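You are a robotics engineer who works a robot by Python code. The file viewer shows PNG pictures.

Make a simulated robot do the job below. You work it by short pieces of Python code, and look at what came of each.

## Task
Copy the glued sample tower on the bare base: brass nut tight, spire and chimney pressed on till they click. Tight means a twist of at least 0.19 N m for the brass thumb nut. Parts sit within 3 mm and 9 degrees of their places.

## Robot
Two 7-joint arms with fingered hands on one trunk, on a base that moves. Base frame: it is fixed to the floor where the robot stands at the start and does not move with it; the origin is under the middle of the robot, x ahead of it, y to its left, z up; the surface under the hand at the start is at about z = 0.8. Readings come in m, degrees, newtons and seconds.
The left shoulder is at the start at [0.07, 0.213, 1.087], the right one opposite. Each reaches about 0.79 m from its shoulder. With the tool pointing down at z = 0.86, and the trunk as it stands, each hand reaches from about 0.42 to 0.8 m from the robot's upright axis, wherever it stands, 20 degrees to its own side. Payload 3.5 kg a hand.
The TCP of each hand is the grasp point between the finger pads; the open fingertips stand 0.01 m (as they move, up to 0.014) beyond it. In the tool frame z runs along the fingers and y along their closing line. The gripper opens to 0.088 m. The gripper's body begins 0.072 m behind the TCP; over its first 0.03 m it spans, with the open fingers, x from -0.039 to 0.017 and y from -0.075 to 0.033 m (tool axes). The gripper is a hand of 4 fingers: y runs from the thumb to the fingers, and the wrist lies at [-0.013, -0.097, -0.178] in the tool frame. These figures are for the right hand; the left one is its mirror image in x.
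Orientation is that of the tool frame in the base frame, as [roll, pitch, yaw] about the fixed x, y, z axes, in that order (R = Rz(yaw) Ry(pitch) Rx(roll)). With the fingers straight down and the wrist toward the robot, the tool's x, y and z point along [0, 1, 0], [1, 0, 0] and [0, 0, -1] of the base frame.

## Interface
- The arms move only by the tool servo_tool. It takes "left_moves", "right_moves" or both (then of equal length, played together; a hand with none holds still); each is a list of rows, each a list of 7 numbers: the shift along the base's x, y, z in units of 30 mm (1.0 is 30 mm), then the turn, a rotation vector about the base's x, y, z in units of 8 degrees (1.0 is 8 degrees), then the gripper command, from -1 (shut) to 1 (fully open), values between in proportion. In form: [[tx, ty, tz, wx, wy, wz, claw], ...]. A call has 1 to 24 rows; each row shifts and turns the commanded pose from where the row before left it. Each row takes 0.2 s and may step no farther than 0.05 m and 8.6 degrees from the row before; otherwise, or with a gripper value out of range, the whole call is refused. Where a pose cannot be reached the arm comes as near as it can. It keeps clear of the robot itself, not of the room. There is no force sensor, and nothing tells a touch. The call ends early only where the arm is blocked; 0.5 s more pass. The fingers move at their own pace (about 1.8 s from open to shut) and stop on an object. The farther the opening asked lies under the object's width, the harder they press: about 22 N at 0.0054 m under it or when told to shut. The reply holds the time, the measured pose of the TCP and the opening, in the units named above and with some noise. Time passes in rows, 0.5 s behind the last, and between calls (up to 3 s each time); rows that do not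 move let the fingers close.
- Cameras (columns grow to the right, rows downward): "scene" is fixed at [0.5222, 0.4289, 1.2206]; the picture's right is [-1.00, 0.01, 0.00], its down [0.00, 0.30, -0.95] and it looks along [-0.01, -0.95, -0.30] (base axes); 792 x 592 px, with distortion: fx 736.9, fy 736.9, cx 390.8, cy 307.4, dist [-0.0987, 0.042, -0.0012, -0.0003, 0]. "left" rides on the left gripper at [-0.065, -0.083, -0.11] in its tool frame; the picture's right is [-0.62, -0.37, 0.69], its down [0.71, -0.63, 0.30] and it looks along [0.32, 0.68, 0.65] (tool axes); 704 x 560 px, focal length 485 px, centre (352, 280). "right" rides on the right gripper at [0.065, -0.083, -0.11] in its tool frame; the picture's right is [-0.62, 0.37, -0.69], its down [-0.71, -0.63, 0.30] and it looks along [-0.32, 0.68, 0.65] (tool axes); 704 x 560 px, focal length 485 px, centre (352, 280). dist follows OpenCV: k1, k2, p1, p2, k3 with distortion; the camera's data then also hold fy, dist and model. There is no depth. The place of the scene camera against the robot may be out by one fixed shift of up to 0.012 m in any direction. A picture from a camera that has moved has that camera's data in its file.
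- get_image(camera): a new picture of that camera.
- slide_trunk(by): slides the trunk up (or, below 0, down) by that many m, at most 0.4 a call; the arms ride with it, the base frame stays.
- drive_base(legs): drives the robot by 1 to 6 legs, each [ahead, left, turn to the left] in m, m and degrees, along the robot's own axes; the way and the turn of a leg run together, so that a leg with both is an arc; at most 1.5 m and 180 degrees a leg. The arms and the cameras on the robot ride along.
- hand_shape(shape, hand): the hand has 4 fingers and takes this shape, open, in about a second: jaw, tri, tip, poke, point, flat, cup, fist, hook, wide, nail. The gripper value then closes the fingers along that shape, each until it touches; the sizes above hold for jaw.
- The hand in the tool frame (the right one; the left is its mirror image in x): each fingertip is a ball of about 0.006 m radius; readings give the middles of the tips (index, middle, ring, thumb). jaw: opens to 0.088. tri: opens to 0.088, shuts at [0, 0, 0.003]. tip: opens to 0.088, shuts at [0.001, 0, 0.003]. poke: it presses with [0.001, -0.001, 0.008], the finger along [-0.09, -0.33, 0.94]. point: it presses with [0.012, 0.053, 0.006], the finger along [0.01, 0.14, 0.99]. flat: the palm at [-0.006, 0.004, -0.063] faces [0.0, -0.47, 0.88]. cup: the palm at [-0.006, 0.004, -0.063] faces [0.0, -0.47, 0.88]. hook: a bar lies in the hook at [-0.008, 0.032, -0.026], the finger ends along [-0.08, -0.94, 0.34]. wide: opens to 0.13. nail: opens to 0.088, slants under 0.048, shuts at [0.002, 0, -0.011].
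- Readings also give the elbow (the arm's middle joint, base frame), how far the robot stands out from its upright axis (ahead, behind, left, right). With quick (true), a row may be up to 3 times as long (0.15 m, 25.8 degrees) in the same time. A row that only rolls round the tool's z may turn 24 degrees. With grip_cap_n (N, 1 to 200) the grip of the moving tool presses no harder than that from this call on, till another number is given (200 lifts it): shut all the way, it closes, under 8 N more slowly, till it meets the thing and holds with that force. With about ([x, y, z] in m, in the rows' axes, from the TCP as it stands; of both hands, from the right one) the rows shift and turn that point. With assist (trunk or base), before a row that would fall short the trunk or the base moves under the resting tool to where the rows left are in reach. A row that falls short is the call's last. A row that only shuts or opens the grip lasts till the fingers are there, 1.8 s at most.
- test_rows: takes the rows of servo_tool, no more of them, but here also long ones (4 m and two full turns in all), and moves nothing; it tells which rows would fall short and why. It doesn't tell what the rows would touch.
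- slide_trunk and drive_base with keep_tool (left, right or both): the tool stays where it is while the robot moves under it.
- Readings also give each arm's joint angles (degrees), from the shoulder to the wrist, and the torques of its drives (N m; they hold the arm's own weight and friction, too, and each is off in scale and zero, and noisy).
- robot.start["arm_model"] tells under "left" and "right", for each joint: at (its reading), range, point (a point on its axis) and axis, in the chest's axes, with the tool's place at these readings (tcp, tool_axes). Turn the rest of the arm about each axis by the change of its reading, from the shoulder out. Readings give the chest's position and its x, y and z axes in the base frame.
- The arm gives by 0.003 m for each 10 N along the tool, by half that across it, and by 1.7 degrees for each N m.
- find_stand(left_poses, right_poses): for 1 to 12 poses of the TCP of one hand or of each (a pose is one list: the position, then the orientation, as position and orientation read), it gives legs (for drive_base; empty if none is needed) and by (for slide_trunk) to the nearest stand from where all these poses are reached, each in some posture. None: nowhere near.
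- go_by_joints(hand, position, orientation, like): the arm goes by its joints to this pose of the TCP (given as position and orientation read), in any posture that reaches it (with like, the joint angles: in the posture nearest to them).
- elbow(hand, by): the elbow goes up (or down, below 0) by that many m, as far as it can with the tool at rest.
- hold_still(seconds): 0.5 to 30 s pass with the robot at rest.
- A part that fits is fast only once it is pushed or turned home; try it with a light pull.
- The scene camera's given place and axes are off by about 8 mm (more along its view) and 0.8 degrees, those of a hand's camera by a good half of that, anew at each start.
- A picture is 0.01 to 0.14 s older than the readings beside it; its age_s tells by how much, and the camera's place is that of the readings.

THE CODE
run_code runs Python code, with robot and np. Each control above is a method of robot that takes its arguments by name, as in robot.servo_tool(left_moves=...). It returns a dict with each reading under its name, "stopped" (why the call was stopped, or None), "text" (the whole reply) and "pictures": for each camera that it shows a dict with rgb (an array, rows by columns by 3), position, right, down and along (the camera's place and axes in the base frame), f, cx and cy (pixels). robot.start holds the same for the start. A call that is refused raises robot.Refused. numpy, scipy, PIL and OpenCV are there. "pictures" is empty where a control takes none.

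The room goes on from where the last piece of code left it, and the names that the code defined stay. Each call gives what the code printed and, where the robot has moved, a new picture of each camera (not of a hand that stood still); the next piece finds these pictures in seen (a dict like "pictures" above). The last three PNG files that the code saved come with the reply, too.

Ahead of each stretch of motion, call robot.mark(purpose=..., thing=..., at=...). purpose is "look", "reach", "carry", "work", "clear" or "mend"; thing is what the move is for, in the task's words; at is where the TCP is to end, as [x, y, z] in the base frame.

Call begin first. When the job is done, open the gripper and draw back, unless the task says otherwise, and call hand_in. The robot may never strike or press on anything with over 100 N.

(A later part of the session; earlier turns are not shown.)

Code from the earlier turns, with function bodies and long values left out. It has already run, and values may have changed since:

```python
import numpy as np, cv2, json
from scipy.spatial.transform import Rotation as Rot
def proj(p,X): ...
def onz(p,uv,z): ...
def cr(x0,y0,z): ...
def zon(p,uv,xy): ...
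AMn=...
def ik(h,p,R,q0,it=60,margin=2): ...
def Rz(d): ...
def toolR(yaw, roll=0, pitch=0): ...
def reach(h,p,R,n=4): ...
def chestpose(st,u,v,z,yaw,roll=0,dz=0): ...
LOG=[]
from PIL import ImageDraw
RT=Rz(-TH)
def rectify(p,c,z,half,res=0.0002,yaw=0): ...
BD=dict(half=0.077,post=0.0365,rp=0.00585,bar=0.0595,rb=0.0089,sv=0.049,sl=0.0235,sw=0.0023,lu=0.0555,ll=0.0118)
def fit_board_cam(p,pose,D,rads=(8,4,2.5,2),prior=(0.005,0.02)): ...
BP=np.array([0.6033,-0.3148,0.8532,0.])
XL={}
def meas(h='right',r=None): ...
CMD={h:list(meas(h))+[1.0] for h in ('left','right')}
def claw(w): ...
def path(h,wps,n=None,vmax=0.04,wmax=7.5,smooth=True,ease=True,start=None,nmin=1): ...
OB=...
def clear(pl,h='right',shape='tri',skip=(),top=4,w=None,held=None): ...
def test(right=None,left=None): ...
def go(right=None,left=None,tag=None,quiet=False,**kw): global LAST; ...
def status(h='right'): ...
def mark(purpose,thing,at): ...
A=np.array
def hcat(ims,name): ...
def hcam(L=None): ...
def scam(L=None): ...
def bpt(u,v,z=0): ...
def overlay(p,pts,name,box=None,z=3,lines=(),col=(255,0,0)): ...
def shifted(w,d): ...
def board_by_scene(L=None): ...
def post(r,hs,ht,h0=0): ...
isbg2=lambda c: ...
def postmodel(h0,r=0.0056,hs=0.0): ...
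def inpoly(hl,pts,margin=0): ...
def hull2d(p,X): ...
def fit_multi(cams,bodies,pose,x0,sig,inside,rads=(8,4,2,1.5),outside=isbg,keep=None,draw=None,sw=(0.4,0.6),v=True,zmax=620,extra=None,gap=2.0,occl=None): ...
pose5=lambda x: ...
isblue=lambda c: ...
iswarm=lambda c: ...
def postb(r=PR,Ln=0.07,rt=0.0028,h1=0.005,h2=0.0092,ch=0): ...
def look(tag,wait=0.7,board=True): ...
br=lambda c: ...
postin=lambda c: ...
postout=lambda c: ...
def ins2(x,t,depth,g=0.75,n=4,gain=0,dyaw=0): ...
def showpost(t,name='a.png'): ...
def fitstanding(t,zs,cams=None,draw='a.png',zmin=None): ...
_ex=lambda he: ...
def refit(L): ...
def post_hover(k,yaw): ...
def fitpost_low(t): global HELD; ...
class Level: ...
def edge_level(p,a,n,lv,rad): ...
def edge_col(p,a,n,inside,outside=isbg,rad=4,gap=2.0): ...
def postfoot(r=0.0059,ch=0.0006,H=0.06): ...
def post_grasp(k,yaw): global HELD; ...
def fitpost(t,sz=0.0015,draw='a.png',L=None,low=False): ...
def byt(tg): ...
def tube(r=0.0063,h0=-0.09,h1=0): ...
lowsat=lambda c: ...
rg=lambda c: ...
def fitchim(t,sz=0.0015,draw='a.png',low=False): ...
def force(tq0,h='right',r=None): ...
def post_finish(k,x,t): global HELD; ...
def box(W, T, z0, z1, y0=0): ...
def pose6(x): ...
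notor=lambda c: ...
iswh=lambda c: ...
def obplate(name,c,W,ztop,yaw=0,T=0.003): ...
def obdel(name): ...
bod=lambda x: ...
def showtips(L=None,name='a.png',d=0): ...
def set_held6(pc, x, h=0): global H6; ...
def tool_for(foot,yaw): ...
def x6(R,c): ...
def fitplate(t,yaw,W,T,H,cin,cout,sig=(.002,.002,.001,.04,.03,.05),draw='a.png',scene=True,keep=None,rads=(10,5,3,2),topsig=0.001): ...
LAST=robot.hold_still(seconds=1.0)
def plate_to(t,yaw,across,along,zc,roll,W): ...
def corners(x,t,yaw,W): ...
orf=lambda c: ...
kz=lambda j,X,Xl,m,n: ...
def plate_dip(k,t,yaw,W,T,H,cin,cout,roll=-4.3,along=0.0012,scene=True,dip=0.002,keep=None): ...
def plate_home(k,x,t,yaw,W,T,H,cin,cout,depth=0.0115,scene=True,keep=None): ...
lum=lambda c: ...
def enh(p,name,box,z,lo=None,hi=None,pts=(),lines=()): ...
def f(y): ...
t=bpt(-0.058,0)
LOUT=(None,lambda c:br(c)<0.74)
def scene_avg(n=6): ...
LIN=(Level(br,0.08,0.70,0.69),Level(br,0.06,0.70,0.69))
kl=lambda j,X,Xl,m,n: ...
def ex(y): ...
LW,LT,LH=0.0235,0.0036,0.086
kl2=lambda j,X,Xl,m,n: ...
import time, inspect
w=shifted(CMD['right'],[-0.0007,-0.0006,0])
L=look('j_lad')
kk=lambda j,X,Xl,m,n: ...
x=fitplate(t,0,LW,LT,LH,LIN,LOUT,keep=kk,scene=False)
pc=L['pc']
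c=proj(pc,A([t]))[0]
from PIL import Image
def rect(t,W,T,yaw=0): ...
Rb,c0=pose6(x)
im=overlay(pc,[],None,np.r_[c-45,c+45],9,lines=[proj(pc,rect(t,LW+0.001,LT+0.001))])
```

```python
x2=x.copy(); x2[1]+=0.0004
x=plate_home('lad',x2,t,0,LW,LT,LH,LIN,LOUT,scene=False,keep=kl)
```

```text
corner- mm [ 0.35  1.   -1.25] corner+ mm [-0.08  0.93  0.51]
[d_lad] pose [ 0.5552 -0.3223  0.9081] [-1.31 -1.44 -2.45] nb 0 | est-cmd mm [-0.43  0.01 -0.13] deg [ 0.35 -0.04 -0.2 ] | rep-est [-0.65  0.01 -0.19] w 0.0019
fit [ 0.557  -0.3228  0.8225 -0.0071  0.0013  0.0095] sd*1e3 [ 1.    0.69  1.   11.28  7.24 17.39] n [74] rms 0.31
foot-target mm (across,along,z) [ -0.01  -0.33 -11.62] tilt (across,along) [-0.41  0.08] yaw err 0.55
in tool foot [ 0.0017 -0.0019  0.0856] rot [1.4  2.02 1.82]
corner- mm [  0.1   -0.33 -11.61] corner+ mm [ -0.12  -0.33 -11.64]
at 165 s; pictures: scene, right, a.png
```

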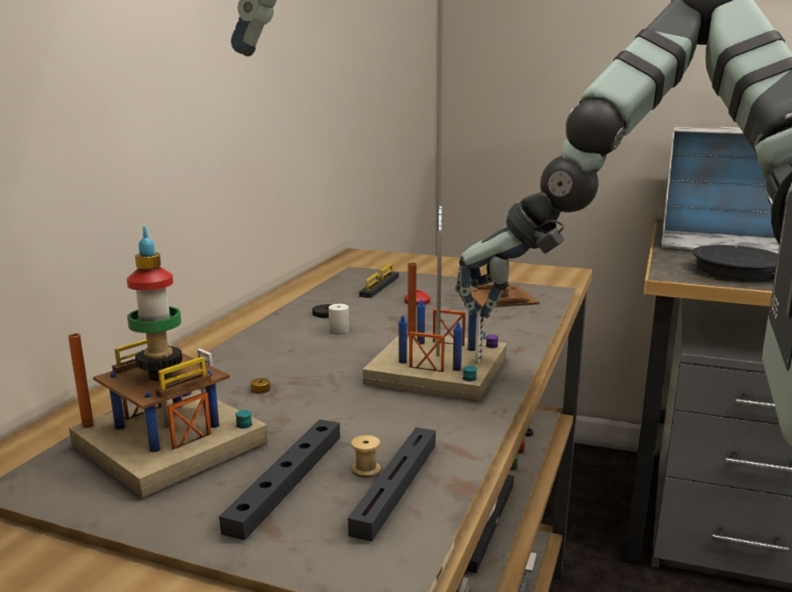

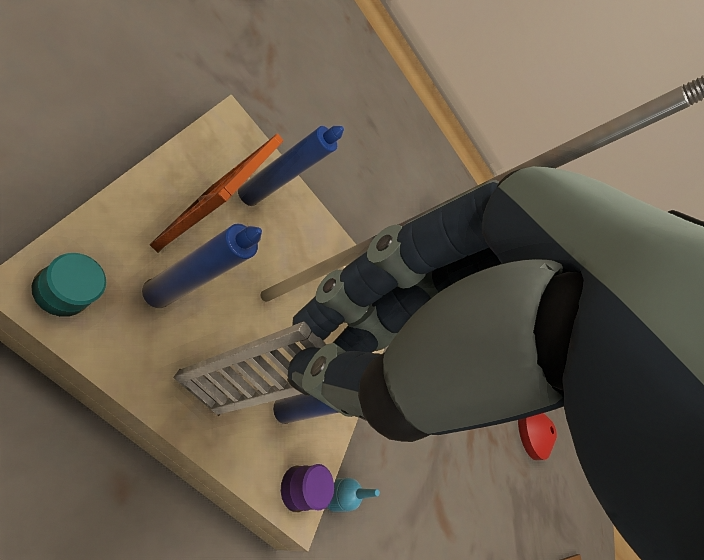

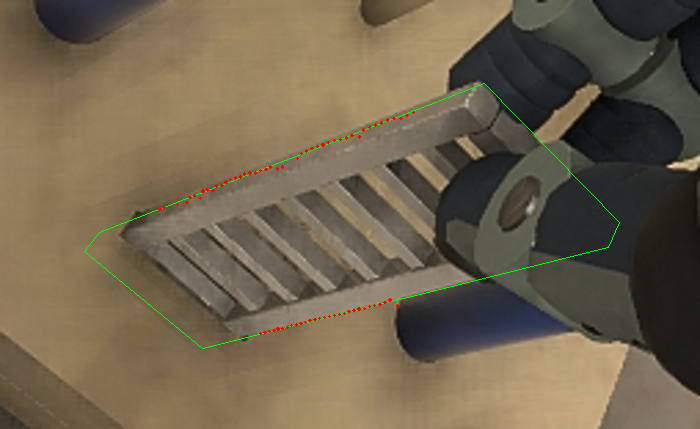

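```python
def cams_all():
    out=[]
    for i,Lg in enumerate(LOG):
        try: out.append((i,Lg.get('tag'),Lg.get('pc') or hcam(Lg)))
        except Exception as e: pass
    return out
def best_views(X,n=6,mg=25):
    r=[]
    for i,tg,p in cams_all():
        d=A(X)-p['position']
        if d@p['along']<0.03: continue
        uv=proj(p,A([X]))[0]
        if mg<uv[0]<704-mg and mg<uv[1]<560-mg: r.append((np.linalg.norm(d),i,tg,p,uv))
    r.sort(key=lambda a:a[0]); return r[:n]
def sheet(X,half,n=8,name='a.png',sz=300,skip=0,step=1):
    r=best_views(X,200)[skip::step][:n]; ims=[]
    for d,i,tg,p,uv in r:
        hp=half*485/d; im=Image.fromarray(p['rgb']).crop(tuple(int(a) for a in np.r_[uv-hp,uv+hp])).resize((sz,sz),Image.BICUBIC); ImageDraw.Draw(im).text((3,3),f'{i} {tg} {d:.2f}',fill=(255,255,0)); ims.append(im)
    W=Image.new('RGB',(sz*4,sz*((len(ims)+3)//4)))
    for k,im in enumerate(ims): W.paste(im,(sz*(k%4),sz*(k//4)))
    W.save(name)
print(LOG[-1].keys(),len(LOG)); print({k:np.round(v,4) for k,v in XL.items()})
sheet([BP[0],BP[1],1.04],0.02,8,'a.png'); sheet(XL['hub'],0.085,12,'b.png')
```

```text
dict_keys(['tag', 'r', 'p', 'pc', 'nb', 'cmd']) 68
{'teal': array([ 0.8122, -0.3659,  0.8365]), 'lantern': array([ 0.8137, -0.4261,  0.8521]), 'roof': array([ 0.7466, -0.6184,  0.8301]), 'purple': array([ 0.6185, -0.478 ,  0.8365]), 'spire': array([ 0.5744, -0.4253,  0.8399]), 'hub': array([ 0.6088, -0.6942,  0.8302]), 'deckh1': array([ 0.6209, -0.6419,  0.8141]), 'deckh2': array([ 0.6613, -0.7064,  0.8138]), 'pintop': array([ 0.6773, -0.3904,  0.8439]), 'nut': array([ 0.8167, -0.1824,  0.823 ]), 'dish': array([ 0.9159, -0.1748,  0.8119]), 'chim': array([ 0.6744, -0.0764,  0.9244]), 'spool': array([ 0.606 , -0.0415,  0.8445]), 'post1': array([0.6748, 0.0909, 0.8931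]), 'post2': array([0.6744, 0.0491, 0.8936]), 'post3': array([0.6746, 0.0075, 0.8937]), 'post4': array([ 0.6745, -0.0346,  0.894 ]), 'sA': array([ 0.7344, -0.0567,  0.834 ]), 'sB': array([0.7929, 0.0913, 0.8344]), 'sD': array([ 0.875 , -0.1177,  0.8403]), 'tealS': array([ 0.7569, -0.047 ,  0.8487]), 'rack1a': array([ 0.6625, -0.0974,  0.83  ]), 'rack1b': array([ 0.6848, -0.0984,  0.8334]), 'rack2a': array([ 0.553 , -0.1171,  0.8303]), 'rack2b': array([ 0.5756, -0.1181,  0.8321]), 'rack1c': array([0.6867, 0.1125, 0.8301]), 'rack1d': array([0.6614, 0.1121, 0.8309]), 'rack2c': array([0.5761, 0.0725, 0.8303]), 'rack2d': array([0.5526, 0.0721, 0.8312]), 'rack1foot': array([ 0.6625, -0.0972,  0.8105]), 'rack2foot': array([ 0.5531, -0.1175,  0.811 ]), 'gear': array([ 0.8718, -0.4994,  0.8201]), 'purple2': array([ 0.715 , -0.4669,  0.8362])}
at 165 s; pictures: a.png, b.png
```

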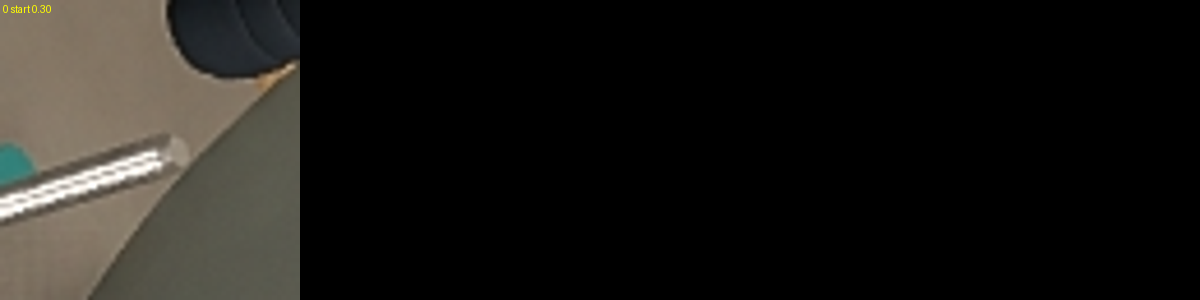

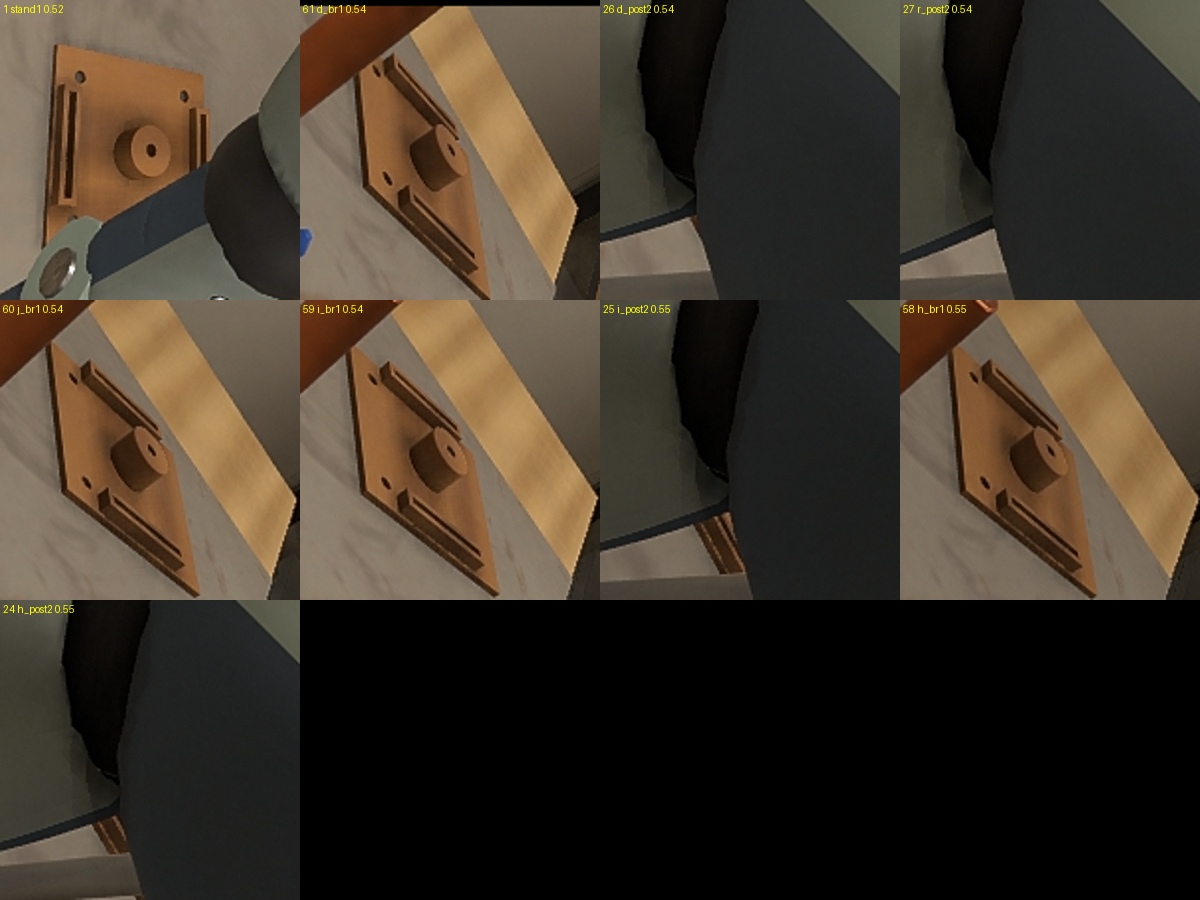

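```python
ps=[robot.get_image(camera='right') for _ in range(8)]
print(ps[0].keys())
P=A([p['pictures']['right']['position'] for p in ps]); print((P-P.mean(0))*1000, P.std(0)*1000)
print(A([p['pictures']['right']['along'] for p in ps]).std(0))
```

```text
dict_keys(['stopped', 'text', 'taken', 'pictures'])
[[0. 0. 0.]
 [0. 0. 0.]
 [0. 0. 0.]
 [0. 0. 0.]
 [0. 0. 0.]
 [0. 0. 0.]
 [0. 0. 0.]
 [0. 0. 0.]] [0. 0. 0.]
[0. 0. 0.]
at 165 s; pictures: none, as the robot has not moved
```

```python
S=scene_avg(12); S8=dict(S); S8['rgb']=np.clip(S['rgb'],0,255).astype(np.uint8)
c=proj(S,A([[BP[0],BP[1],1.03]]))[0]
i1=overlay(S8,[],None,np.r_[c-[15,30],c+[15,30]],14)
i2=overlay(S8,[],None,[85,215,245,455],3.5)
p0=hcam(LOG[0]); c=proj(p0,A([[BP[0],BP[1],1.04]]))[0]
i3=overlay(p0,[],None,np.r_[c-[20,20],c+[20,20]],14)
hcat([i1,i2,i3],'a.png')
```

```text
at 165 s; pictures: a.png
```

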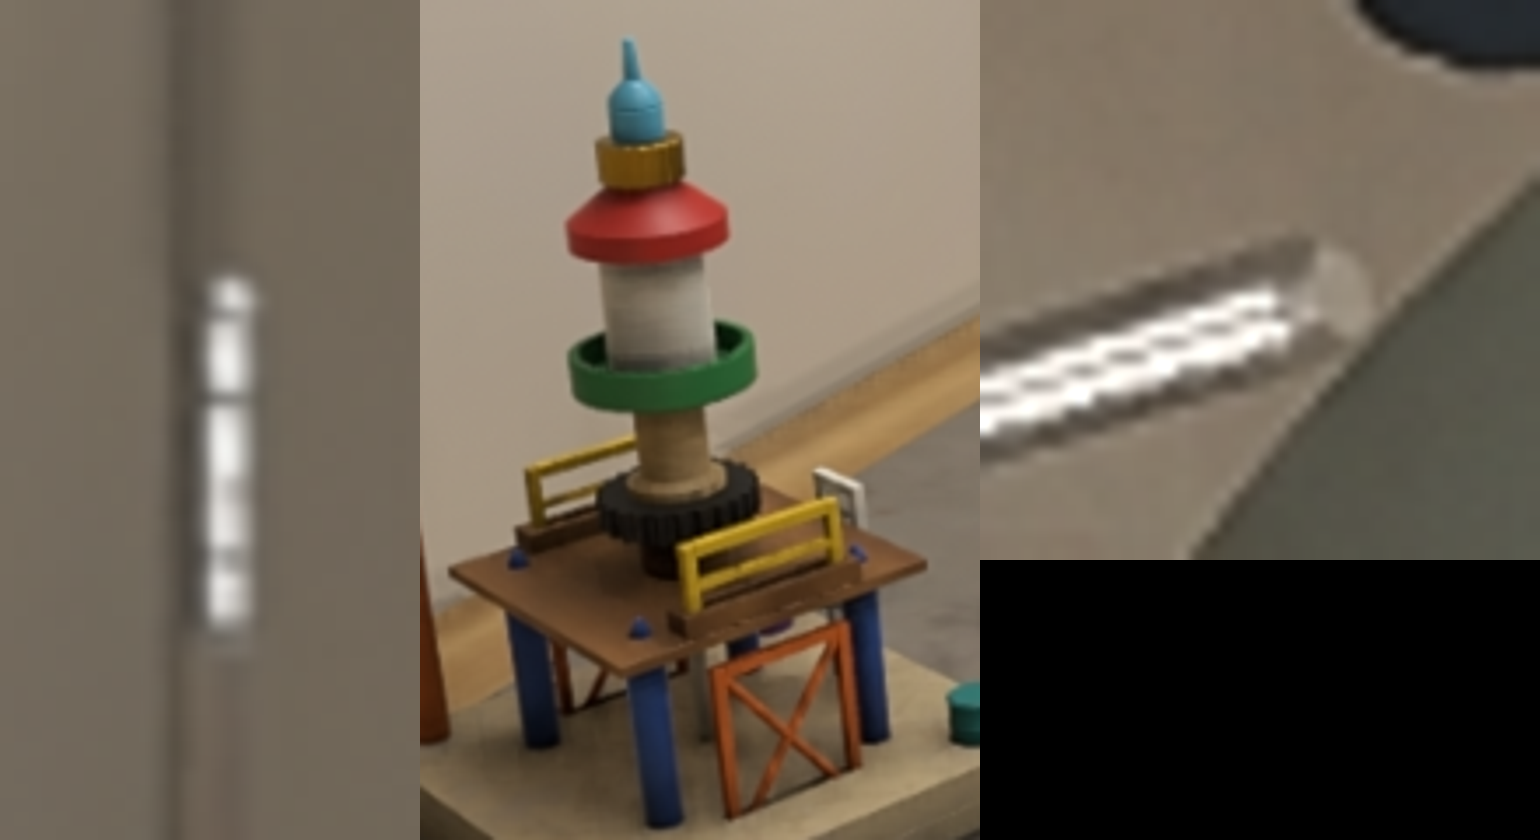

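```python
print(AMn['right']['rng'])
R0=(BP[0],BP[1])
TK=[('deck',0.609,-0.694,0.824,(33,),30),('deck0',0.609,-0.694,0.824,(0,),30),('hov',*R0,1.07,(0,),30),('hov-33',*R0,1.07,(-33,),30),('put',*R0,0.907,(0,),30),
('railA',0.845,-0.65,0.85,(0,),0),('railB',0.845,-0.715,0.85,(0,),0),('rR',BP[0],BP[1]-0.045,0.925,(90,),0),('rL',BP[0],BP[1]+0.045,0.925,(-90,),0),('rL30',BP[0],BP[1]+0.045,0.925,(90,),30),
('gear',0.872,-0.5,0.816,(0,-20,20),30),('spool',0.606,-0.042,0.835,(30,60),30),('dish',0.916,-0.175,0.817,(20,40),30),('lant',0.814,-0.426,0.845,(0,),0),('roof',0.747,-0.618,0.816,(0,-20),0),('nut',0.817,-0.182,0.817,(20,0),0),('spire',0.574,-0.425,0.82,(0,90),0)]
def table_reach(st,dz=0):
    o=[]
    for k,u,v,z,ys,ro in TK:
        e=min(reach('right',*chestpose(st,u,v,z,yw,ro,dz),n=2)[1] for yw in ys)
        if e>0.001: o.append(f'{k}:{e*1000:.0f}')
    print(st,dz,'fails',o)
t0=time.time()
for st in [(0.10,-0.08,0),(0.14,-0.12,0),(0.14,-0.2,0),(0.14,-0.3,0),(0.14,-0.2,-15)]:
    for dz in (0,-0.08): table_reach(st,dz)
print(time.time()-t0)
```

```text
[[ -66.  170.]
 [ -23.  147.]
 [-147.  147.]
 [   2.  144.]
 [ -84.   84.]
 [-115.  115.]
 [-172.  172.]]
(0.1, -0.08, 0) 0 fails ['deck:99', 'deck0:32', 'railA:84', 'railB:127', 'gear:54', 'dish:93']
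(0.1, -0.08, 0) -0.08 fails ['deck:93', 'deck0:22', 'railA:82', 'railB:110', 'gear:44', 'dish:86']
(0.14, -0.12, 0) 0 fails ['deck:40', 'railA:42', 'railB:75', 'gear:7', 'dish:62']
(0.14, -0.12, 0) -0.08 fails ['deck:36', 'hov-33:32', 'railA:36', 'railB:65', 'dish:51']
(0.14, -0.2, 0) 0 fails ['hov-33:46', 'railA:7', 'railB:34', 'rL:2', 'dish:71']
(0.14, -0.2, 0) -0.08 fails ['railA:3', 'railB:30', 'rL:12', 'dish:61']
(0.14, -0.3, 0) 0 fails ['rL:46', 'dish:94', 'nut:12']
(0.14, -0.3, 0) -0.08 fails ['hov:27', 'hov-33:54', 'rL:42', 'dish:84', 'nut:17']
(0.14, -0.2, -15) 0 fails ['deck:13', 'hov-33:34', 'railA:48', 'railB:72', 'rL:46', 'gear:29', 'dish:122', 'nut:34']
(0.14, -0.2, -15) -0.08 fails ['deck:3', 'hov-33:49', 'railA:45', 'railB:68', 'rL:51', 'gear:20', 'dish:110', 'nut:43']
6.2567832469940186
at 165 s; pictures: none, as the robot has not moved
```

```python
print({k:v for k,v in LAST.items() if k not in('pictures','text')})
def yawscan(st,u,v,z,roll,dz=0,ys=range(-90,121,15),pitch=0):
    o=[];q0=None
    for yw in ys:
        p,R=chestpose(st,u,v,z,yw,roll,dz); R=R@Rot.from_euler('x',pitch,degrees=True).as_matrix()
        e=9
        if q0 is not None: q,e=ik('right',p,R,q0)
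        if e>1e-3: q,e=reach('right',p,R,n=2)
        if e<1e-3: o.append(yw); q0=q
    return o
def rng_(o): return f'{o[0]}..{o[-1]}({len(o)})' if o else '-'
for st in [(0.14,0.0,0),(0.14,-0.12,0),(0.14,-0.12,12),(0.14,-0.3,0),(0.14,-0.3,12)]:
    print(st,[ (k,rng_(yawscan(st,u,v,z,ro))) for k,u,v,z,ys,ro in TK if k not in('deck0','hov-33','rL30')])
```

```text
{'stopped': None, 'clock': 164.8, 'left_position': [0.6371, -0.005, 1.2707], 'left_orientation': [135.0, 0.1, 69.0], 'left_grip_width': 0.0877, 'left_shape': 'jaw', 'left_fingertips': [[-0.0046, 0.0495, 0.0015], [0.0089, 0.0496, 0.0023], [0.023, 0.0502, 0.0007], [0.0002, -0.0505, 0.0016]], 'left_joint angles': [157.3, 67.0, 78.6, 115.0, 69.2, 15.5, -44.2], 'left_joint torques': [6.67, -7.51, 4.15, -2.59, -1.08, 0.44, -0.09], 'left_elbow': [0.3552, 0.2861, 1.2163], 'right_position': [0.4036, -0.4995, 0.9093], 'right_orientation': [177.5, 1.6, 67.7], 'right_grip_width': 0.0019, 'right_shape': 'tri', 'right_fingertips': [[0.0084, 0.0044, 0.0025], [-0.0079, 0.006, 0.0036], [-0.0212, -0.0037, -0.0554], [-0.0002, -0.006, 0.002]], 'right_joint angles': [153.5, 35.0, 18.4, 134.0, 34.5, 18.8, -13.3], 'right_joint torques': [8.92, -4.53, 3.72, -2.36, -0.29, 0.35, 0.05], 'right_elbow': [0.1235, -0.5336, 1.2966], "right joints allow a turn about the tool's z of": [220.0, -200.0], 'trunk travel left (down, up)': [-0.65, 0.19], 'robot x, y, heading': [0.0648, -0.1128, -21.0], 'stands out': [0.542, 0.265, 0.542, 0.446], 'chest position': [0.0663, -0.1107, 1.0868], 'chest axes': [[0.9339, -0.3576, -0.0022], [0.3576, 0.9339, -0.0004], [0.0022, -0.0004, 1.0]]}
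(0.14, 0.0, 0) [('deck', '-90..-45(4)'), ('hov', '-60..75(10)'), ('put', '-90..120(15)'), ('railA', '-'), ('railB', '-'), ('rR', '-90..120(15)'), ('rL', '-90..120(15)'), ('gear', '-'), ('spool', '-75..120(14)'), ('dish', '-60..-30(3)'), ('lant', '-75..15(7)'), ('roof', '-60..-30(3)'), ('nut', '-75..60(10)'), ('spire', '-90..120(15)')]
(0.14, -0.12, 0) [('deck', '-90..0(7)'), ('hov', '-90..105(14)'), ('put', '-90..120(15)'), ('railA', '-'), ('railB', '-'), ('rR', '-90..120(15)'), ('rL', '-90..120(15)'), ('gear', '-90..-30(5)'), ('spool', '-45..105(11)'), ('dish', '-'), ('lant', '-75..45(9)'), ('roof', '-90..30(9)'), ('nut', '-30..60(7)'), ('spire', '-90..120(15)')]
(0.14, -0.12, 12) [('deck', '-90..15(8)'), ('hov', '-90..120(12)'), ('put', '-90..120(12)'), ('railA', '-45..-30(2)'), ('railB', '-'), ('rR', '-90..120(15)'), ('rL', '-90..120(15)'), ('gear', '-90..-15(6)'), ('spool', '-60..120(13)'), ('dish', '-60..0(5)'), ('lant', '-90..75(12)'), ('roof', '-90..45(10)'), ('nut', '-75..90(12)'), ('spire', '-90..120(15)')]
(0.14, -0.3, 0) [('deck', '-90..120(15)'), ('hov', '-75..105(13)'), ('put', '-75..120(14)'), ('railA', '-60..15(6)'), ('railB', '-45..0(4)'), ('rR', '-75..120(14)'), ('rL', '-45..120(12)'), ('gear', '-90..0(7)'), ('spool', '-15..60(6)'), ('dish', '-'), ('lant', '-45..60(8)'), ('roof', '-90..75(12)'), ('nut', '-'), ('spire', '-90..120(15)')]
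(0.14, -0.3, 12) [('deck', '-90..120(15)'), ('hov', '-90..120(15)'), ('put', '-90..120(15)'), ('railA', '-90..45(10)'), ('railB', '-75..30(8)'), ('rR', '-90..120(15)'), ('rL', '-75..120(14)'), ('gear', '-90..15(8)'), ('spool', '-15..90(8)'), ('dish', '-'), ('lant', '-90..90(13)'), ('roof', '-90..105(14)'), ('nut', '0..60(5)'), ('spire', '-90..120(15)')]
at 165 s; pictures: none, as the robot has not moved
```

```python
print(robot.start['stands out'])
for st in [(0.12,-0.32,10),(0.12,-0.36,8),(0.12,-0.08,10),(0.12,-0.11,12),(0.10,-0.08,15)]:
    print(st,[ (k,rng_(yawscan(st,u,v,z,ro))) for k,u,v,z,ys,ro in TK if k not in('deck0','hov-33','rL30')])
```

```text
[0.509, 0.265, 0.272, 0.502]
(0.12, -0.32, 10) [('deck', '-90..120(15)'), ('hov', '-75..120(14)'), ('put', '-90..120(15)'), ('railA', '-75..30(8)'), ('railB', '-60..15(6)'), ('rR', '-90..120(15)'), ('rL', '-45..120(12)'), ('gear', '-90..0(7)'), ('spool', '-30..75(8)'), ('dish', '-'), ('lant', '-75..75(11)'), ('roof', '-90..90(13)'), ('nut', '30..30(1)'), ('spire', '-90..120(15)')]
(0.12, -0.36, 8) [('deck', '-90..120(15)'), ('hov', '-75..105(13)'), ('put', '-75..120(14)'), ('railA', '-60..30(7)'), ('railB', '-60..15(6)'), ('rR', '-75..120(14)'), ('rL', '-30..120(11)'), ('gear', '-90..0(7)'), ('spool', '0..45(4)'), ('dish', '-'), ('lant', '-60..75(10)'), ('roof', '-90..90(13)'), ('nut', '-'), ('spire', '-90..120(15)')]
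(0.12, -0.08, 10) [('deck', '-90..-15(6)'), ('hov', '-60..105(11)'), ('put', '-90..120(15)'), ('railA', '-'), ('railB', '-'), ('rR', '-90..120(15)'), ('rL', '-90..120(15)'), ('gear', '-90..-30(5)'), ('spool', '-60..120(13)'), ('dish', '-60..-15(4)'), ('lant', '-90..45(10)'), ('roof', '-90..15(8)'), ('nut', '-60..75(10)'), ('spire', '-90..120(15)')]
(0.12, -0.11, 12) [('deck', '-90..0(7)'), ('hov', '-90..105(14)'), ('put', '-90..120(15)'), ('railA', '-'), ('railB', '-'), ('rR', '-90..120(15)'), ('rL', '-90..120(15)'), ('gear', '-90..-30(5)'), ('spool', '-60..120(13)'), ('dish', '-60..-15(4)'), ('lant', '-90..60(11)'), ('roof', '-90..30(9)'), ('nut', '-60..75(10)'), ('spire', '-90..120(15)')]
(0.1, -0.08, 15) [('deck', '-90..-15(6)'), ('hov', '-45..105(11)'), ('put', '-90..120(15)'), ('railA', '-'), ('railB', '-'), ('rR', '-90..120(15)'), ('rL', '-90..120(15)'), ('gear', '-90..-45(4)'), ('spool', '-75..120(14)'), ('dish', '-60..-15(4)'), ('lant', '-90..45(10)'), ('roof', '-90..15(8)'), ('nut', '-60..75(10)'), ('spire', '-90..120(15)')]
at 165 s; pictures: none, as the robot has not moved
```

```python
tips=sorted([(round(Lg['r']['right_grip_width'],4),np.round(Lg['r']['right_fingertips'],4)[[0,1,3]].tolist()) for Lg in LOG if Lg['r'].get('right_shape')=='tri'])
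for k in tips[::6]+tips[-3:]: print(k)
def stand(r=None):
    r=r or LAST; x_,y_,h_=r['robot x, y, heading']; p=RT@A([x_,y_,0]); return A([p[0],p[1],h_+21])
def drive_to(u,v,h):
    global LAST
    s=stand(); d=(Rz(-s[2])@A([u-s[0],v-s[1],0]))[:2]; th=np.radians(h-s[2])
    V=np.eye(2) if abs(th)<1e-6 else A([[np.sin(th),-(1-np.cos(th))],[1-np.cos(th),np.sin(th)]])/th
    a=np.linalg.solve(V,d); LAST=robot.drive_base(legs=[[float(a[0]),float(a[1]),float(h-s[2])]])
    for hh in ('left','right'): CMD[hh][:2]=meas(hh)
    print('stopped',LAST['stopped'],'stand',stand().round(4)); status()
obplate('lad',t,0.024,BP[2]+0.075)
p,R,c_=CMD['right']; o=claw(0.016)
up=[p+[-0.012,-0.02,0.075],toolR(0),claw(0.03)]
pl=[[p,R,o]]+path('right',[(p+[0,0,0.03],None,o),up],start=[p,R,o],vmax=0.025)
clear(pl,skip=('lad',))
mark('clear','ladder',up[0]); go(pl,quiet=True); L=look('rel_lad')
```

```text
(0.0, [[0.0057, 0.0056, 0.0037], [-0.0077, 0.0057, 0.003], [-0.0005, -0.0056, 0.0017]])
(0.0, [[0.007, 0.0043, 0.0041], [-0.0077, 0.0056, 0.0036], [-0.0001, -0.0068, 0.0031]])
(0.0, [[0.009, 0.0056, 0.0042], [-0.0081, 0.0072, 0.0029], [0.0008, -0.0053, 0.0025]])
(0.0029, [[0.008, 0.0052, 0.0032], [-0.0081, 0.0086, 0.0037], [0.0007, -0.0086, 0.0032]])
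(0.0041, [[0.0078, 0.0069, 0.0028], [-0.0083, 0.01, 0.0034], [-0.0005, -0.0068, 0.0029]])
(0.0046, [[0.0084, 0.006, 0.0024], [-0.0082, 0.0064, 0.0029], [-0.0001, -0.0099, 0.0017]])
(0.0061, [[0.0073, 0.0067, 0.0036], [-0.0069, 0.0073, 0.0036], [-0.0014, -0.0112, 0.0022]])
(0.0085, [[0.0074, 0.0107, 0.0043], [-0.007, 0.0106, 0.0031], [0.0004, -0.0119, 0.0034]])
(0.0176, [[0.0078, 0.0141, 0.0033], [-0.0081, 0.0166, 0.0029], [-0.0001, -0.0173, 0.0027]])
(0.0227, [[0.0068, 0.0181, 0.0034], [-0.0072, 0.0162, 0.0038], [0.0004, -0.019, 0.0032]])
(0.0305, [[0.0061, 0.0211, 0.0025], [-0.0066, 0.0204, 0.0023], [-0.0001, -0.0208, 0.002]])
(0.0331, [[0.0069, 0.0238, 0.0036], [-0.0063, 0.0242, 0.0026], [0.0, -0.0238, 0.0029]])
(0.0349, [[0.0079, 0.0241, 0.0027], [-0.007, 0.0238, 0.0035], [-0.0002, -0.0243, 0.0039]])
(0.0597, [[0.0064, 0.0362, 0.0037], [-0.007, 0.0362, 0.0029], [-0.0009, -0.0357, 0.0032]])
n 6 ik 0.2 q [168.  45.  22. 131.  45.   0. -21.] clear mm: [('postD', 18, 1, 10), ('postA', 22, 1, 0), ('rod', 25, 4, 6), ('brR', 43, 1, 10)]
[rel_lad] pose [ 0.5433 -0.3428  0.9836] [-0.34  0.38 -0.15] nb 0 | est-cmd mm [ 0.14 -0.42  0.47] deg [ 0.38 -0.15 -0.34] | rep-est [ 0.21 -0.63  0.71] w 0.0297
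at 167 s; pictures: scene, right
```

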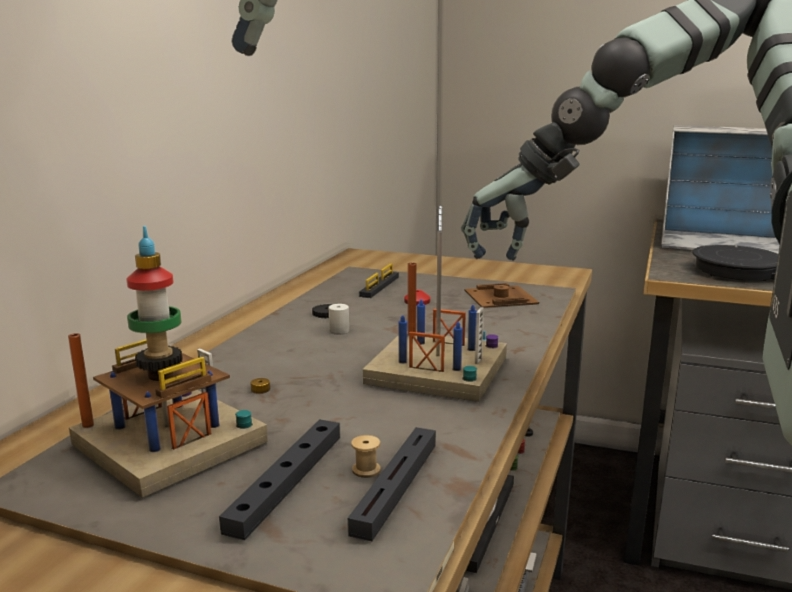

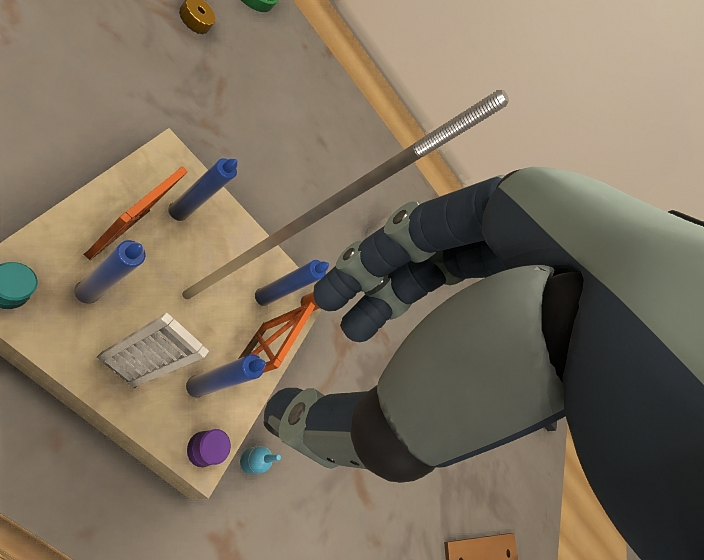

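```python
import traceback
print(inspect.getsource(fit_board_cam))
try: print(fit_board_cam(hcam(L),BP,BD,(7,3,2),prior=(0.0015,0.003)))
except Exception: traceback.print_exc()
c=proj(L['pc'],A([[BP[0],BP[1],1.04]]))[0]; overlay(L['pc'],[],'a.png',np.r_[c-[100,30],c+[30,70]],8)
```

```text
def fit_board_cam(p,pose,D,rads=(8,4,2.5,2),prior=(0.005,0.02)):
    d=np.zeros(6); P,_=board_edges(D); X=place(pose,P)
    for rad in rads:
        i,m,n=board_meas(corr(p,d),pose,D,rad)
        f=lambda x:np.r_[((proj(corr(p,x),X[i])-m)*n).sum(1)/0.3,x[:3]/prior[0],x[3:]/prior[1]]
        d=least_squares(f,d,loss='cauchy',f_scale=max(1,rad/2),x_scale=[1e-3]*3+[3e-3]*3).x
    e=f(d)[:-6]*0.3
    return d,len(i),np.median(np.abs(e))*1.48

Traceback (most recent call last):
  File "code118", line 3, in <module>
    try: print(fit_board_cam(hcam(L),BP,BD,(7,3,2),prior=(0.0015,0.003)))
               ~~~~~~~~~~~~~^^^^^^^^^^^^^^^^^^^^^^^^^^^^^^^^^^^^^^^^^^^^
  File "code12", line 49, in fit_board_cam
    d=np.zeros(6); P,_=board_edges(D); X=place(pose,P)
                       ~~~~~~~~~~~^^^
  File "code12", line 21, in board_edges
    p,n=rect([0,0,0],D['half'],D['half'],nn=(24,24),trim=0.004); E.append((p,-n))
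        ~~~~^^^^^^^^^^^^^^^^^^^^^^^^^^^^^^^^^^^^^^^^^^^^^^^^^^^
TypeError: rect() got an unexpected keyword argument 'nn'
at 167 s; pictures: a.png
```

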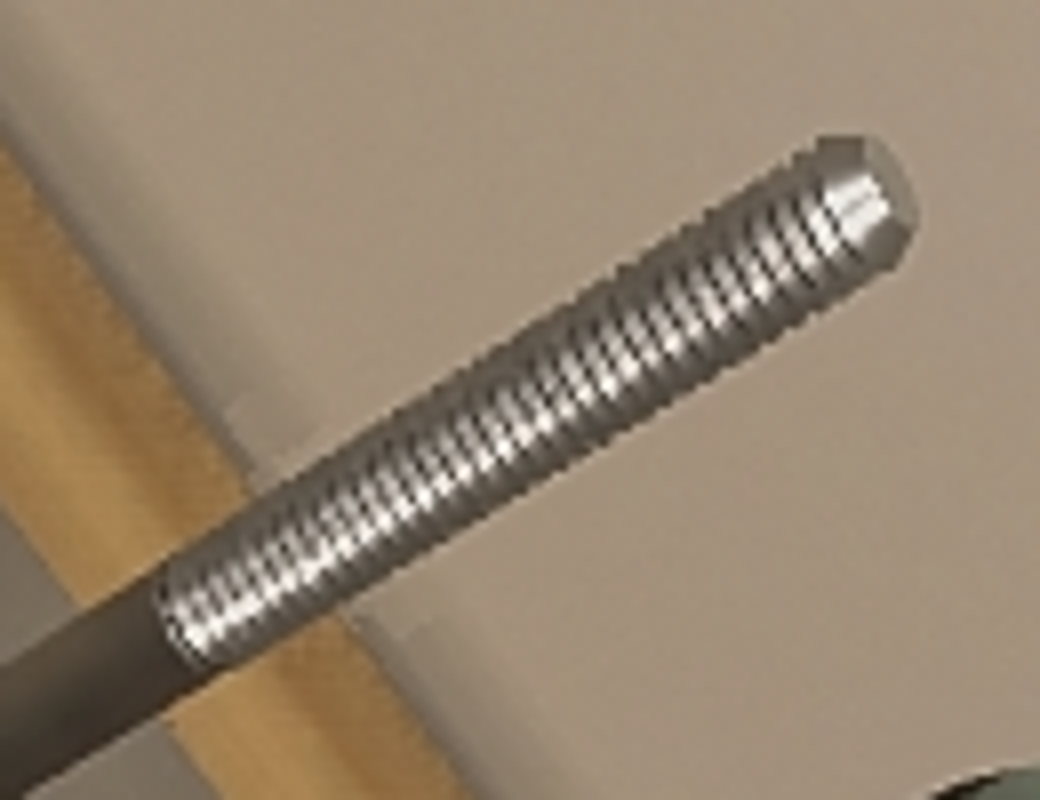

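```python
import linecache, ast, collections
defs=collections.defaultdict(list)
for fn in sorted([k for k in linecache.cache if k.startswith('code')],key=lambda s:int(s[4:])):
    src=''.join(linecache.cache[fn][2])
    try: tr=ast.parse(src)
    except Exception: continue
    for nd in tr.body:
        if isinstance(nd,ast.FunctionDef): defs[nd.name].append((fn,ast.get_source_segment(src,nd)))
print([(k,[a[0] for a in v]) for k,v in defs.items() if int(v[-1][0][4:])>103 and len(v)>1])
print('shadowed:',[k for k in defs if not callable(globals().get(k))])
exec(defs['rect'][-2][1]); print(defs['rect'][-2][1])
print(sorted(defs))
print(fit_board_cam(hcam(L),BP,BD,(7,3,2),prior=(0.0015,0.003)))
```

```text
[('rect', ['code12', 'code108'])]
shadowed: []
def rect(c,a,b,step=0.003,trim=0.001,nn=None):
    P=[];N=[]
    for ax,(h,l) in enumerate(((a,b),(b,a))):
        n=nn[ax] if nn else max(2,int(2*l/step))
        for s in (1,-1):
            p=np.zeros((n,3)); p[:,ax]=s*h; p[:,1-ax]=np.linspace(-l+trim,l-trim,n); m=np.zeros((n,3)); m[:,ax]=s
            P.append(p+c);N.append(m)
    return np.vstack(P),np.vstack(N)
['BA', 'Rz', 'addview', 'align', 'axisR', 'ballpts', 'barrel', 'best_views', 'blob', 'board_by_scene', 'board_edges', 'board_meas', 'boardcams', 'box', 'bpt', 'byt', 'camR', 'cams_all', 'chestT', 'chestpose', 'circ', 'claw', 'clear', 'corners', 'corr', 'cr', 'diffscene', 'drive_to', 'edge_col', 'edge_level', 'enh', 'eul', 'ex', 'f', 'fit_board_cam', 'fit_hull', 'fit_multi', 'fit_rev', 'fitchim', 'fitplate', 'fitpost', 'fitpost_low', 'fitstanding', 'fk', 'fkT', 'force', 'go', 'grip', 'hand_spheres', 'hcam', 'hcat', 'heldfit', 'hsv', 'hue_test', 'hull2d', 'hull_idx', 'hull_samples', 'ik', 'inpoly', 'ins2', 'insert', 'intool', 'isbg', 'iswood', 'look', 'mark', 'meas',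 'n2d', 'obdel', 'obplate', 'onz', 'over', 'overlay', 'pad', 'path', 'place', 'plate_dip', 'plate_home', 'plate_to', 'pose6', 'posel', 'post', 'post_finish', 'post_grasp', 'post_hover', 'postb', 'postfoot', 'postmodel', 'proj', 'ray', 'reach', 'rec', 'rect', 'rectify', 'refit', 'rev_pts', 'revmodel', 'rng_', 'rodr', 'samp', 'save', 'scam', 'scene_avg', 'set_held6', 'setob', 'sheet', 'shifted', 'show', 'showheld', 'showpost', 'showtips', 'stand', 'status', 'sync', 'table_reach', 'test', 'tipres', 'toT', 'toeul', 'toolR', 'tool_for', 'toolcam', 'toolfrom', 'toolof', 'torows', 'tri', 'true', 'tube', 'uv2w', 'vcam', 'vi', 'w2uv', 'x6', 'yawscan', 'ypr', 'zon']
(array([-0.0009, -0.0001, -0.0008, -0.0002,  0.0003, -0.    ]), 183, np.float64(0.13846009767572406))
at 167 s; pictures: none, as the robot has not moved
```

```python
L=look('rel_lad2',wait=0); pc=L['pc']
f_=cr(int(c[0]-100),int(c[1]-30),8)
top=f_(892,185); print('top z, off',zon(pc,top,BP[:2]),'chamfer foot',zon(pc,f_(858,205),BP[:2]),'thread end',zon(pc,f_(200,610),BP[:2]))
from scipy.ndimage import map_coordinates
g=pc['rgb'].astype(float).mean(2); dcam=pc['position'][:2]-BP[:2]; dcam/=np.linalg.norm(dcam); lat=A([-dcam[1],dcam[0]])
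zz=np.arange(1.012,1.042,0.00005); X=np.c_[np.tile(BP[:2]+dcam*0.003,(len(zz),1)),zz]; uv=proj(pc,X); s=map_coordinates(g,[uv[:,1]-.5,uv[:,0]-.5],order=3); s-=s.mean()
per=np.arange(0.0006,0.003,0.00001); amp=[abs((s*np.exp(2j*np.pi*zz/q)).sum()) for q in per]; print('pitch',per[np.argmax(amp)])
# rod edges
for z0,z1 in ((0.93,0.95),(0.985,1.005),(1.02,1.04)):
    ll=np.arange(-0.006,0.006,0.0001); prof=np.mean([map_coordinates(pc['rgb'][:,:,0].astype(float),(proj(pc,np.c_[BP[:2]+ll[:,None]*lat,0*ll+z])[:,::-1]-.5).T,order=1) for z in np.linspace(z0,z1,80)],0)
    d=np.gradient(prof); a=ll[:45][np.argmin(d[:45])]; b=ll[78:][np.argmax(d[78:])]; print(z0,'edges',round(a*1000,2),round(b*1000,2),'lat',lat.round(2))
```

```text
[rel_lad2] pose [ 0.5427 -0.3426  0.9842] [-0.35  0.37 -0.15] nb 187 | est-cmd mm [-0.6   0.17  0.62] deg [ 0.37 -0.15 -0.35] | rep-est [ 0.82 -0.8   0.08] w 0.0297
top z, off (np.float64(1.0442306635235516), np.float64(3.9421130958156334e-05)) chamfer foot (np.float64(1.04278873236541), np.float64(7.812591349698654e-05)) thread end (np.float64(1.0103596525075693), np.float64(0.00027715140027502667))
pitch 0.0010000000000000009
0.93 edges -2.8 2.7 lat [-0.24 -0.97]
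0.985 edges -2.9 2.7 lat [-0.24 -0.97]
1.02 edges -3.0 2.7 lat [-0.24 -0.97]
at 167 s; pictures: none, as the robot has not moved
```

```python
RTOP=A([BP[0],BP[1],BP[2]+0.2101])
mark('reach','deck',[0.615,-0.50,0.984]); drive_to(0.12,-0.32,10); L=look('stand2',board=False)
```

```text
stopped None stand [ 0.1161 -0.3178 10.3   ]
t169.7 right at [ 0.603  -0.4988  0.9853] ypr [ 9.6  0.3 -0.1] err mm [0. 0. 0.] deg [0. 0. 0.] w 0.0297 
  q [170.0, 41.5, 18.2, 131.4, 41.1, -0.8, -19.6] tq [7.42, -5.46, 4.27, -3.52, -0.36, 0.34, 0.05] elb [ 0.323 -0.689  1.308] chest [ 0.1212 -0.3174  1.0858]
[stand2] pose [ 0.6024 -0.4988  0.9848] [ 9.7   0.35 -0.04] nb 0 | est-cmd mm [-0.67  0.02 -0.53] deg [0.04 0.07 0.1 ] | rep-est [-1.    0.02 -0.8 ] w 0.0297
at 170 s; pictures: scene, right, left
```

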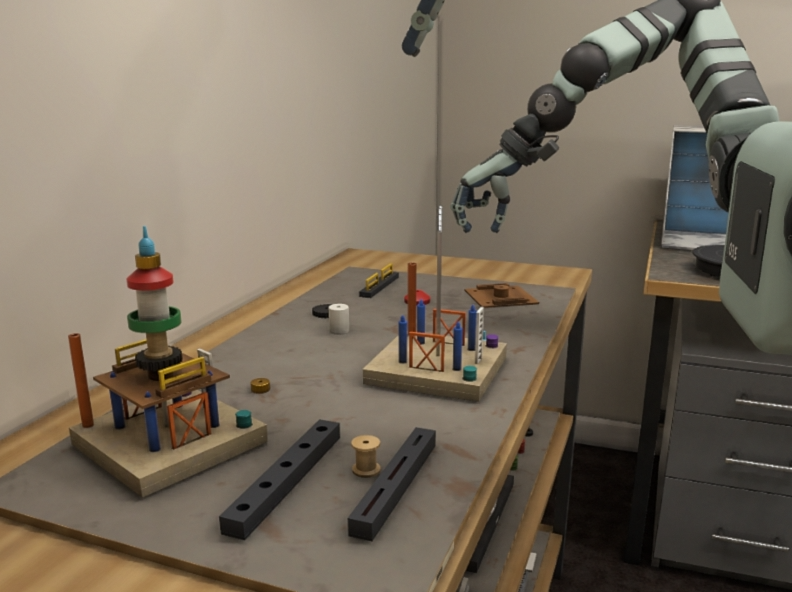

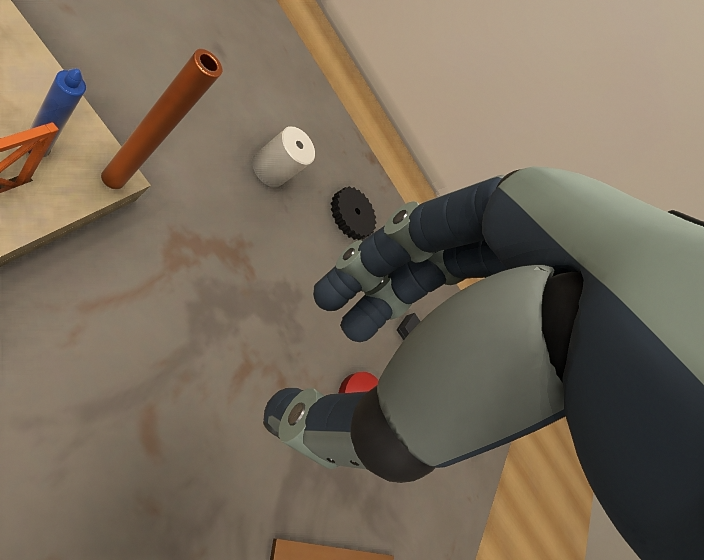

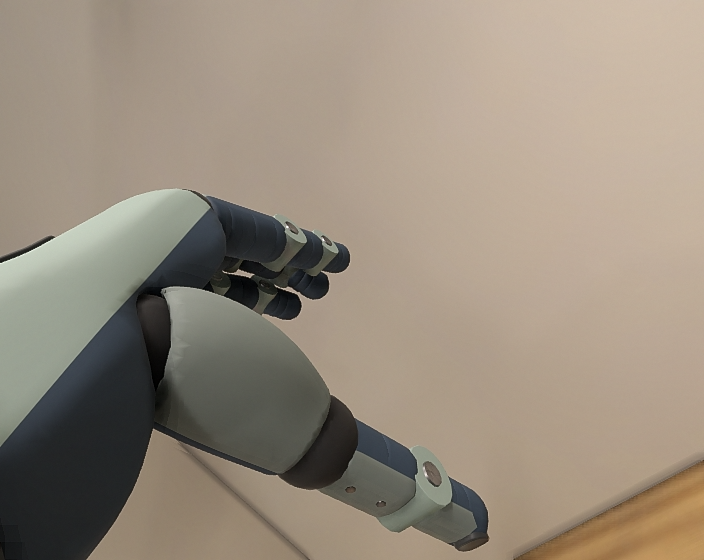

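```python
Lr=byt('rel_lad2'); 
tl=bpt(-0.058,0)
x0=np.r_[tl[:2],tl[2]-0.012,0,0,0]
xl=fit_multi([Lr['pc'],scam(Lr)],[box(LW,LT,0,LH)],pose6,x0,(.0003,.0003,.0003,.04,.01,.02),LIN,outside=LOUT,gap=2,rads=(6,3,2),draw='a.png',zmax=600,keep=lambda j,X,Xl,m,n:X[:,2]>tl[2]+0.003)
Rb,c0=pose6(xl); print('ladder top rel. board centre',(c0+Rb[:,2]*LH-BP[:3])*1000,'tilt',np.degrees(xl[3:5]))
print(OB.keys())
DK=A([0.6088,-0.6942]); 
hv=[np.r_[DK,0.862],toolR(32,30),claw(0.044)]
pl=path('right',[(A([0.606,-0.64,0.93]),toolR(26,22),claw(0.044)),hv]); clear(pl); test(pl)
```

```text
fit [ 0.5567 -0.3226  0.8222  0.0043  0.0023  0.0031] sd*1e3 [0.22 0.11 0.23 3.1  1.66 4.46] n [105, 24] rms 0.42
ladder top rel. board centre [-57.8935   0.1526  74.0618] tilt [0.2437 0.1315]
dict_keys(['rod', 'sample', 'sampledeck', 'samplechim', 'spool', 'lantern', 'teal', 'purple', 'spire', 'gear', 'roof', 'nut', 'dish', 'pin', 'postC', 'postB', 'postD', 'chimney', 'postA', 'brR_0', 'brR_1', 'brR_2', 'brR_3', 'brR_4', 'brR_5', 'brR_6', 'brR_7', 'brR_8', 'brR_9', 'brL_0', 'brL_1', 'brL_2', 'brL_3', 'brL_4', 'brL_5', 'brL_6', 'brL_7', 'brL_8', 'brL_9', 'lad_0', 'lad_1', 'lad_2', 'lad_3', 'lad_4'])
n 7 ik 0.1 q [148.  81.  16.  77.  46. -50. -93.] clear mm: [('floor', 38, 7, 10), ('roof', 101, 7, 10), ('chimney', 111, 1, 0), ('brR', 146, 1, 0)]
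every row is in reach
right fingertips at the last pose, as now bent (base frame): [[0.338, -0.853, 0.864], [0.341, -0.866, 0.856], [0.321, -0.908, 0.892], [0.298, -0.869, 0.86]]
at 170 s; pictures: scene, a.png
```

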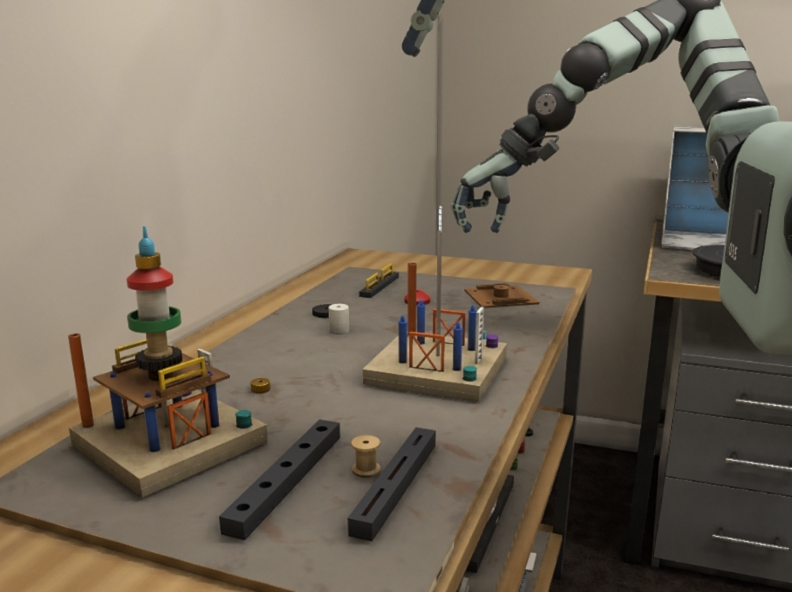

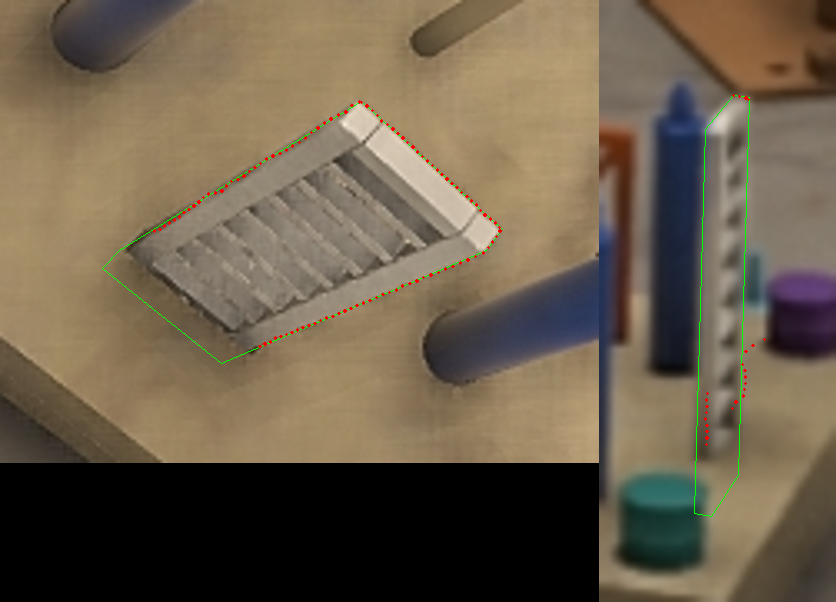

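```python
mark('reach','deck',np.r_[DK,0.827]); go(pl); L=look('h_deck',board=False)
im=Image.fromarray(rectify(L['pc'],DK,0.8135,0.09,0.0002,yaw=32)); im.save('a.png')
```

```text
t171.9 right at [ 0.6083 -0.6942  0.8612] ypr [32.  29.9  0. ] err mm [-0.5 -0.  -0.8] deg [-0.08 -0.05 -0.  ] w 0.0425 
  q [138.2, 83.7, 31.2, 76.4, 53.5, -47.1, -97.7] tq [7.6, -10.41, 6.3, -0.3, -0.47, -0.33, 0.05] elb [ 0.325 -0.791  1.107] chest [ 0.1209 -0.3174  1.0883]
[h_deck] pose [ 0.6077 -0.6941  0.8614] [31.95 29.91 -0.02] nb 0 | est-cmd mm [-1.13  0.06 -0.58] deg [-0.07 -0.06 -0.05] | rep-est [-1.7   0.1  -0.86] w 0.0425
at 172 s; pictures: scene, right, a.png
```

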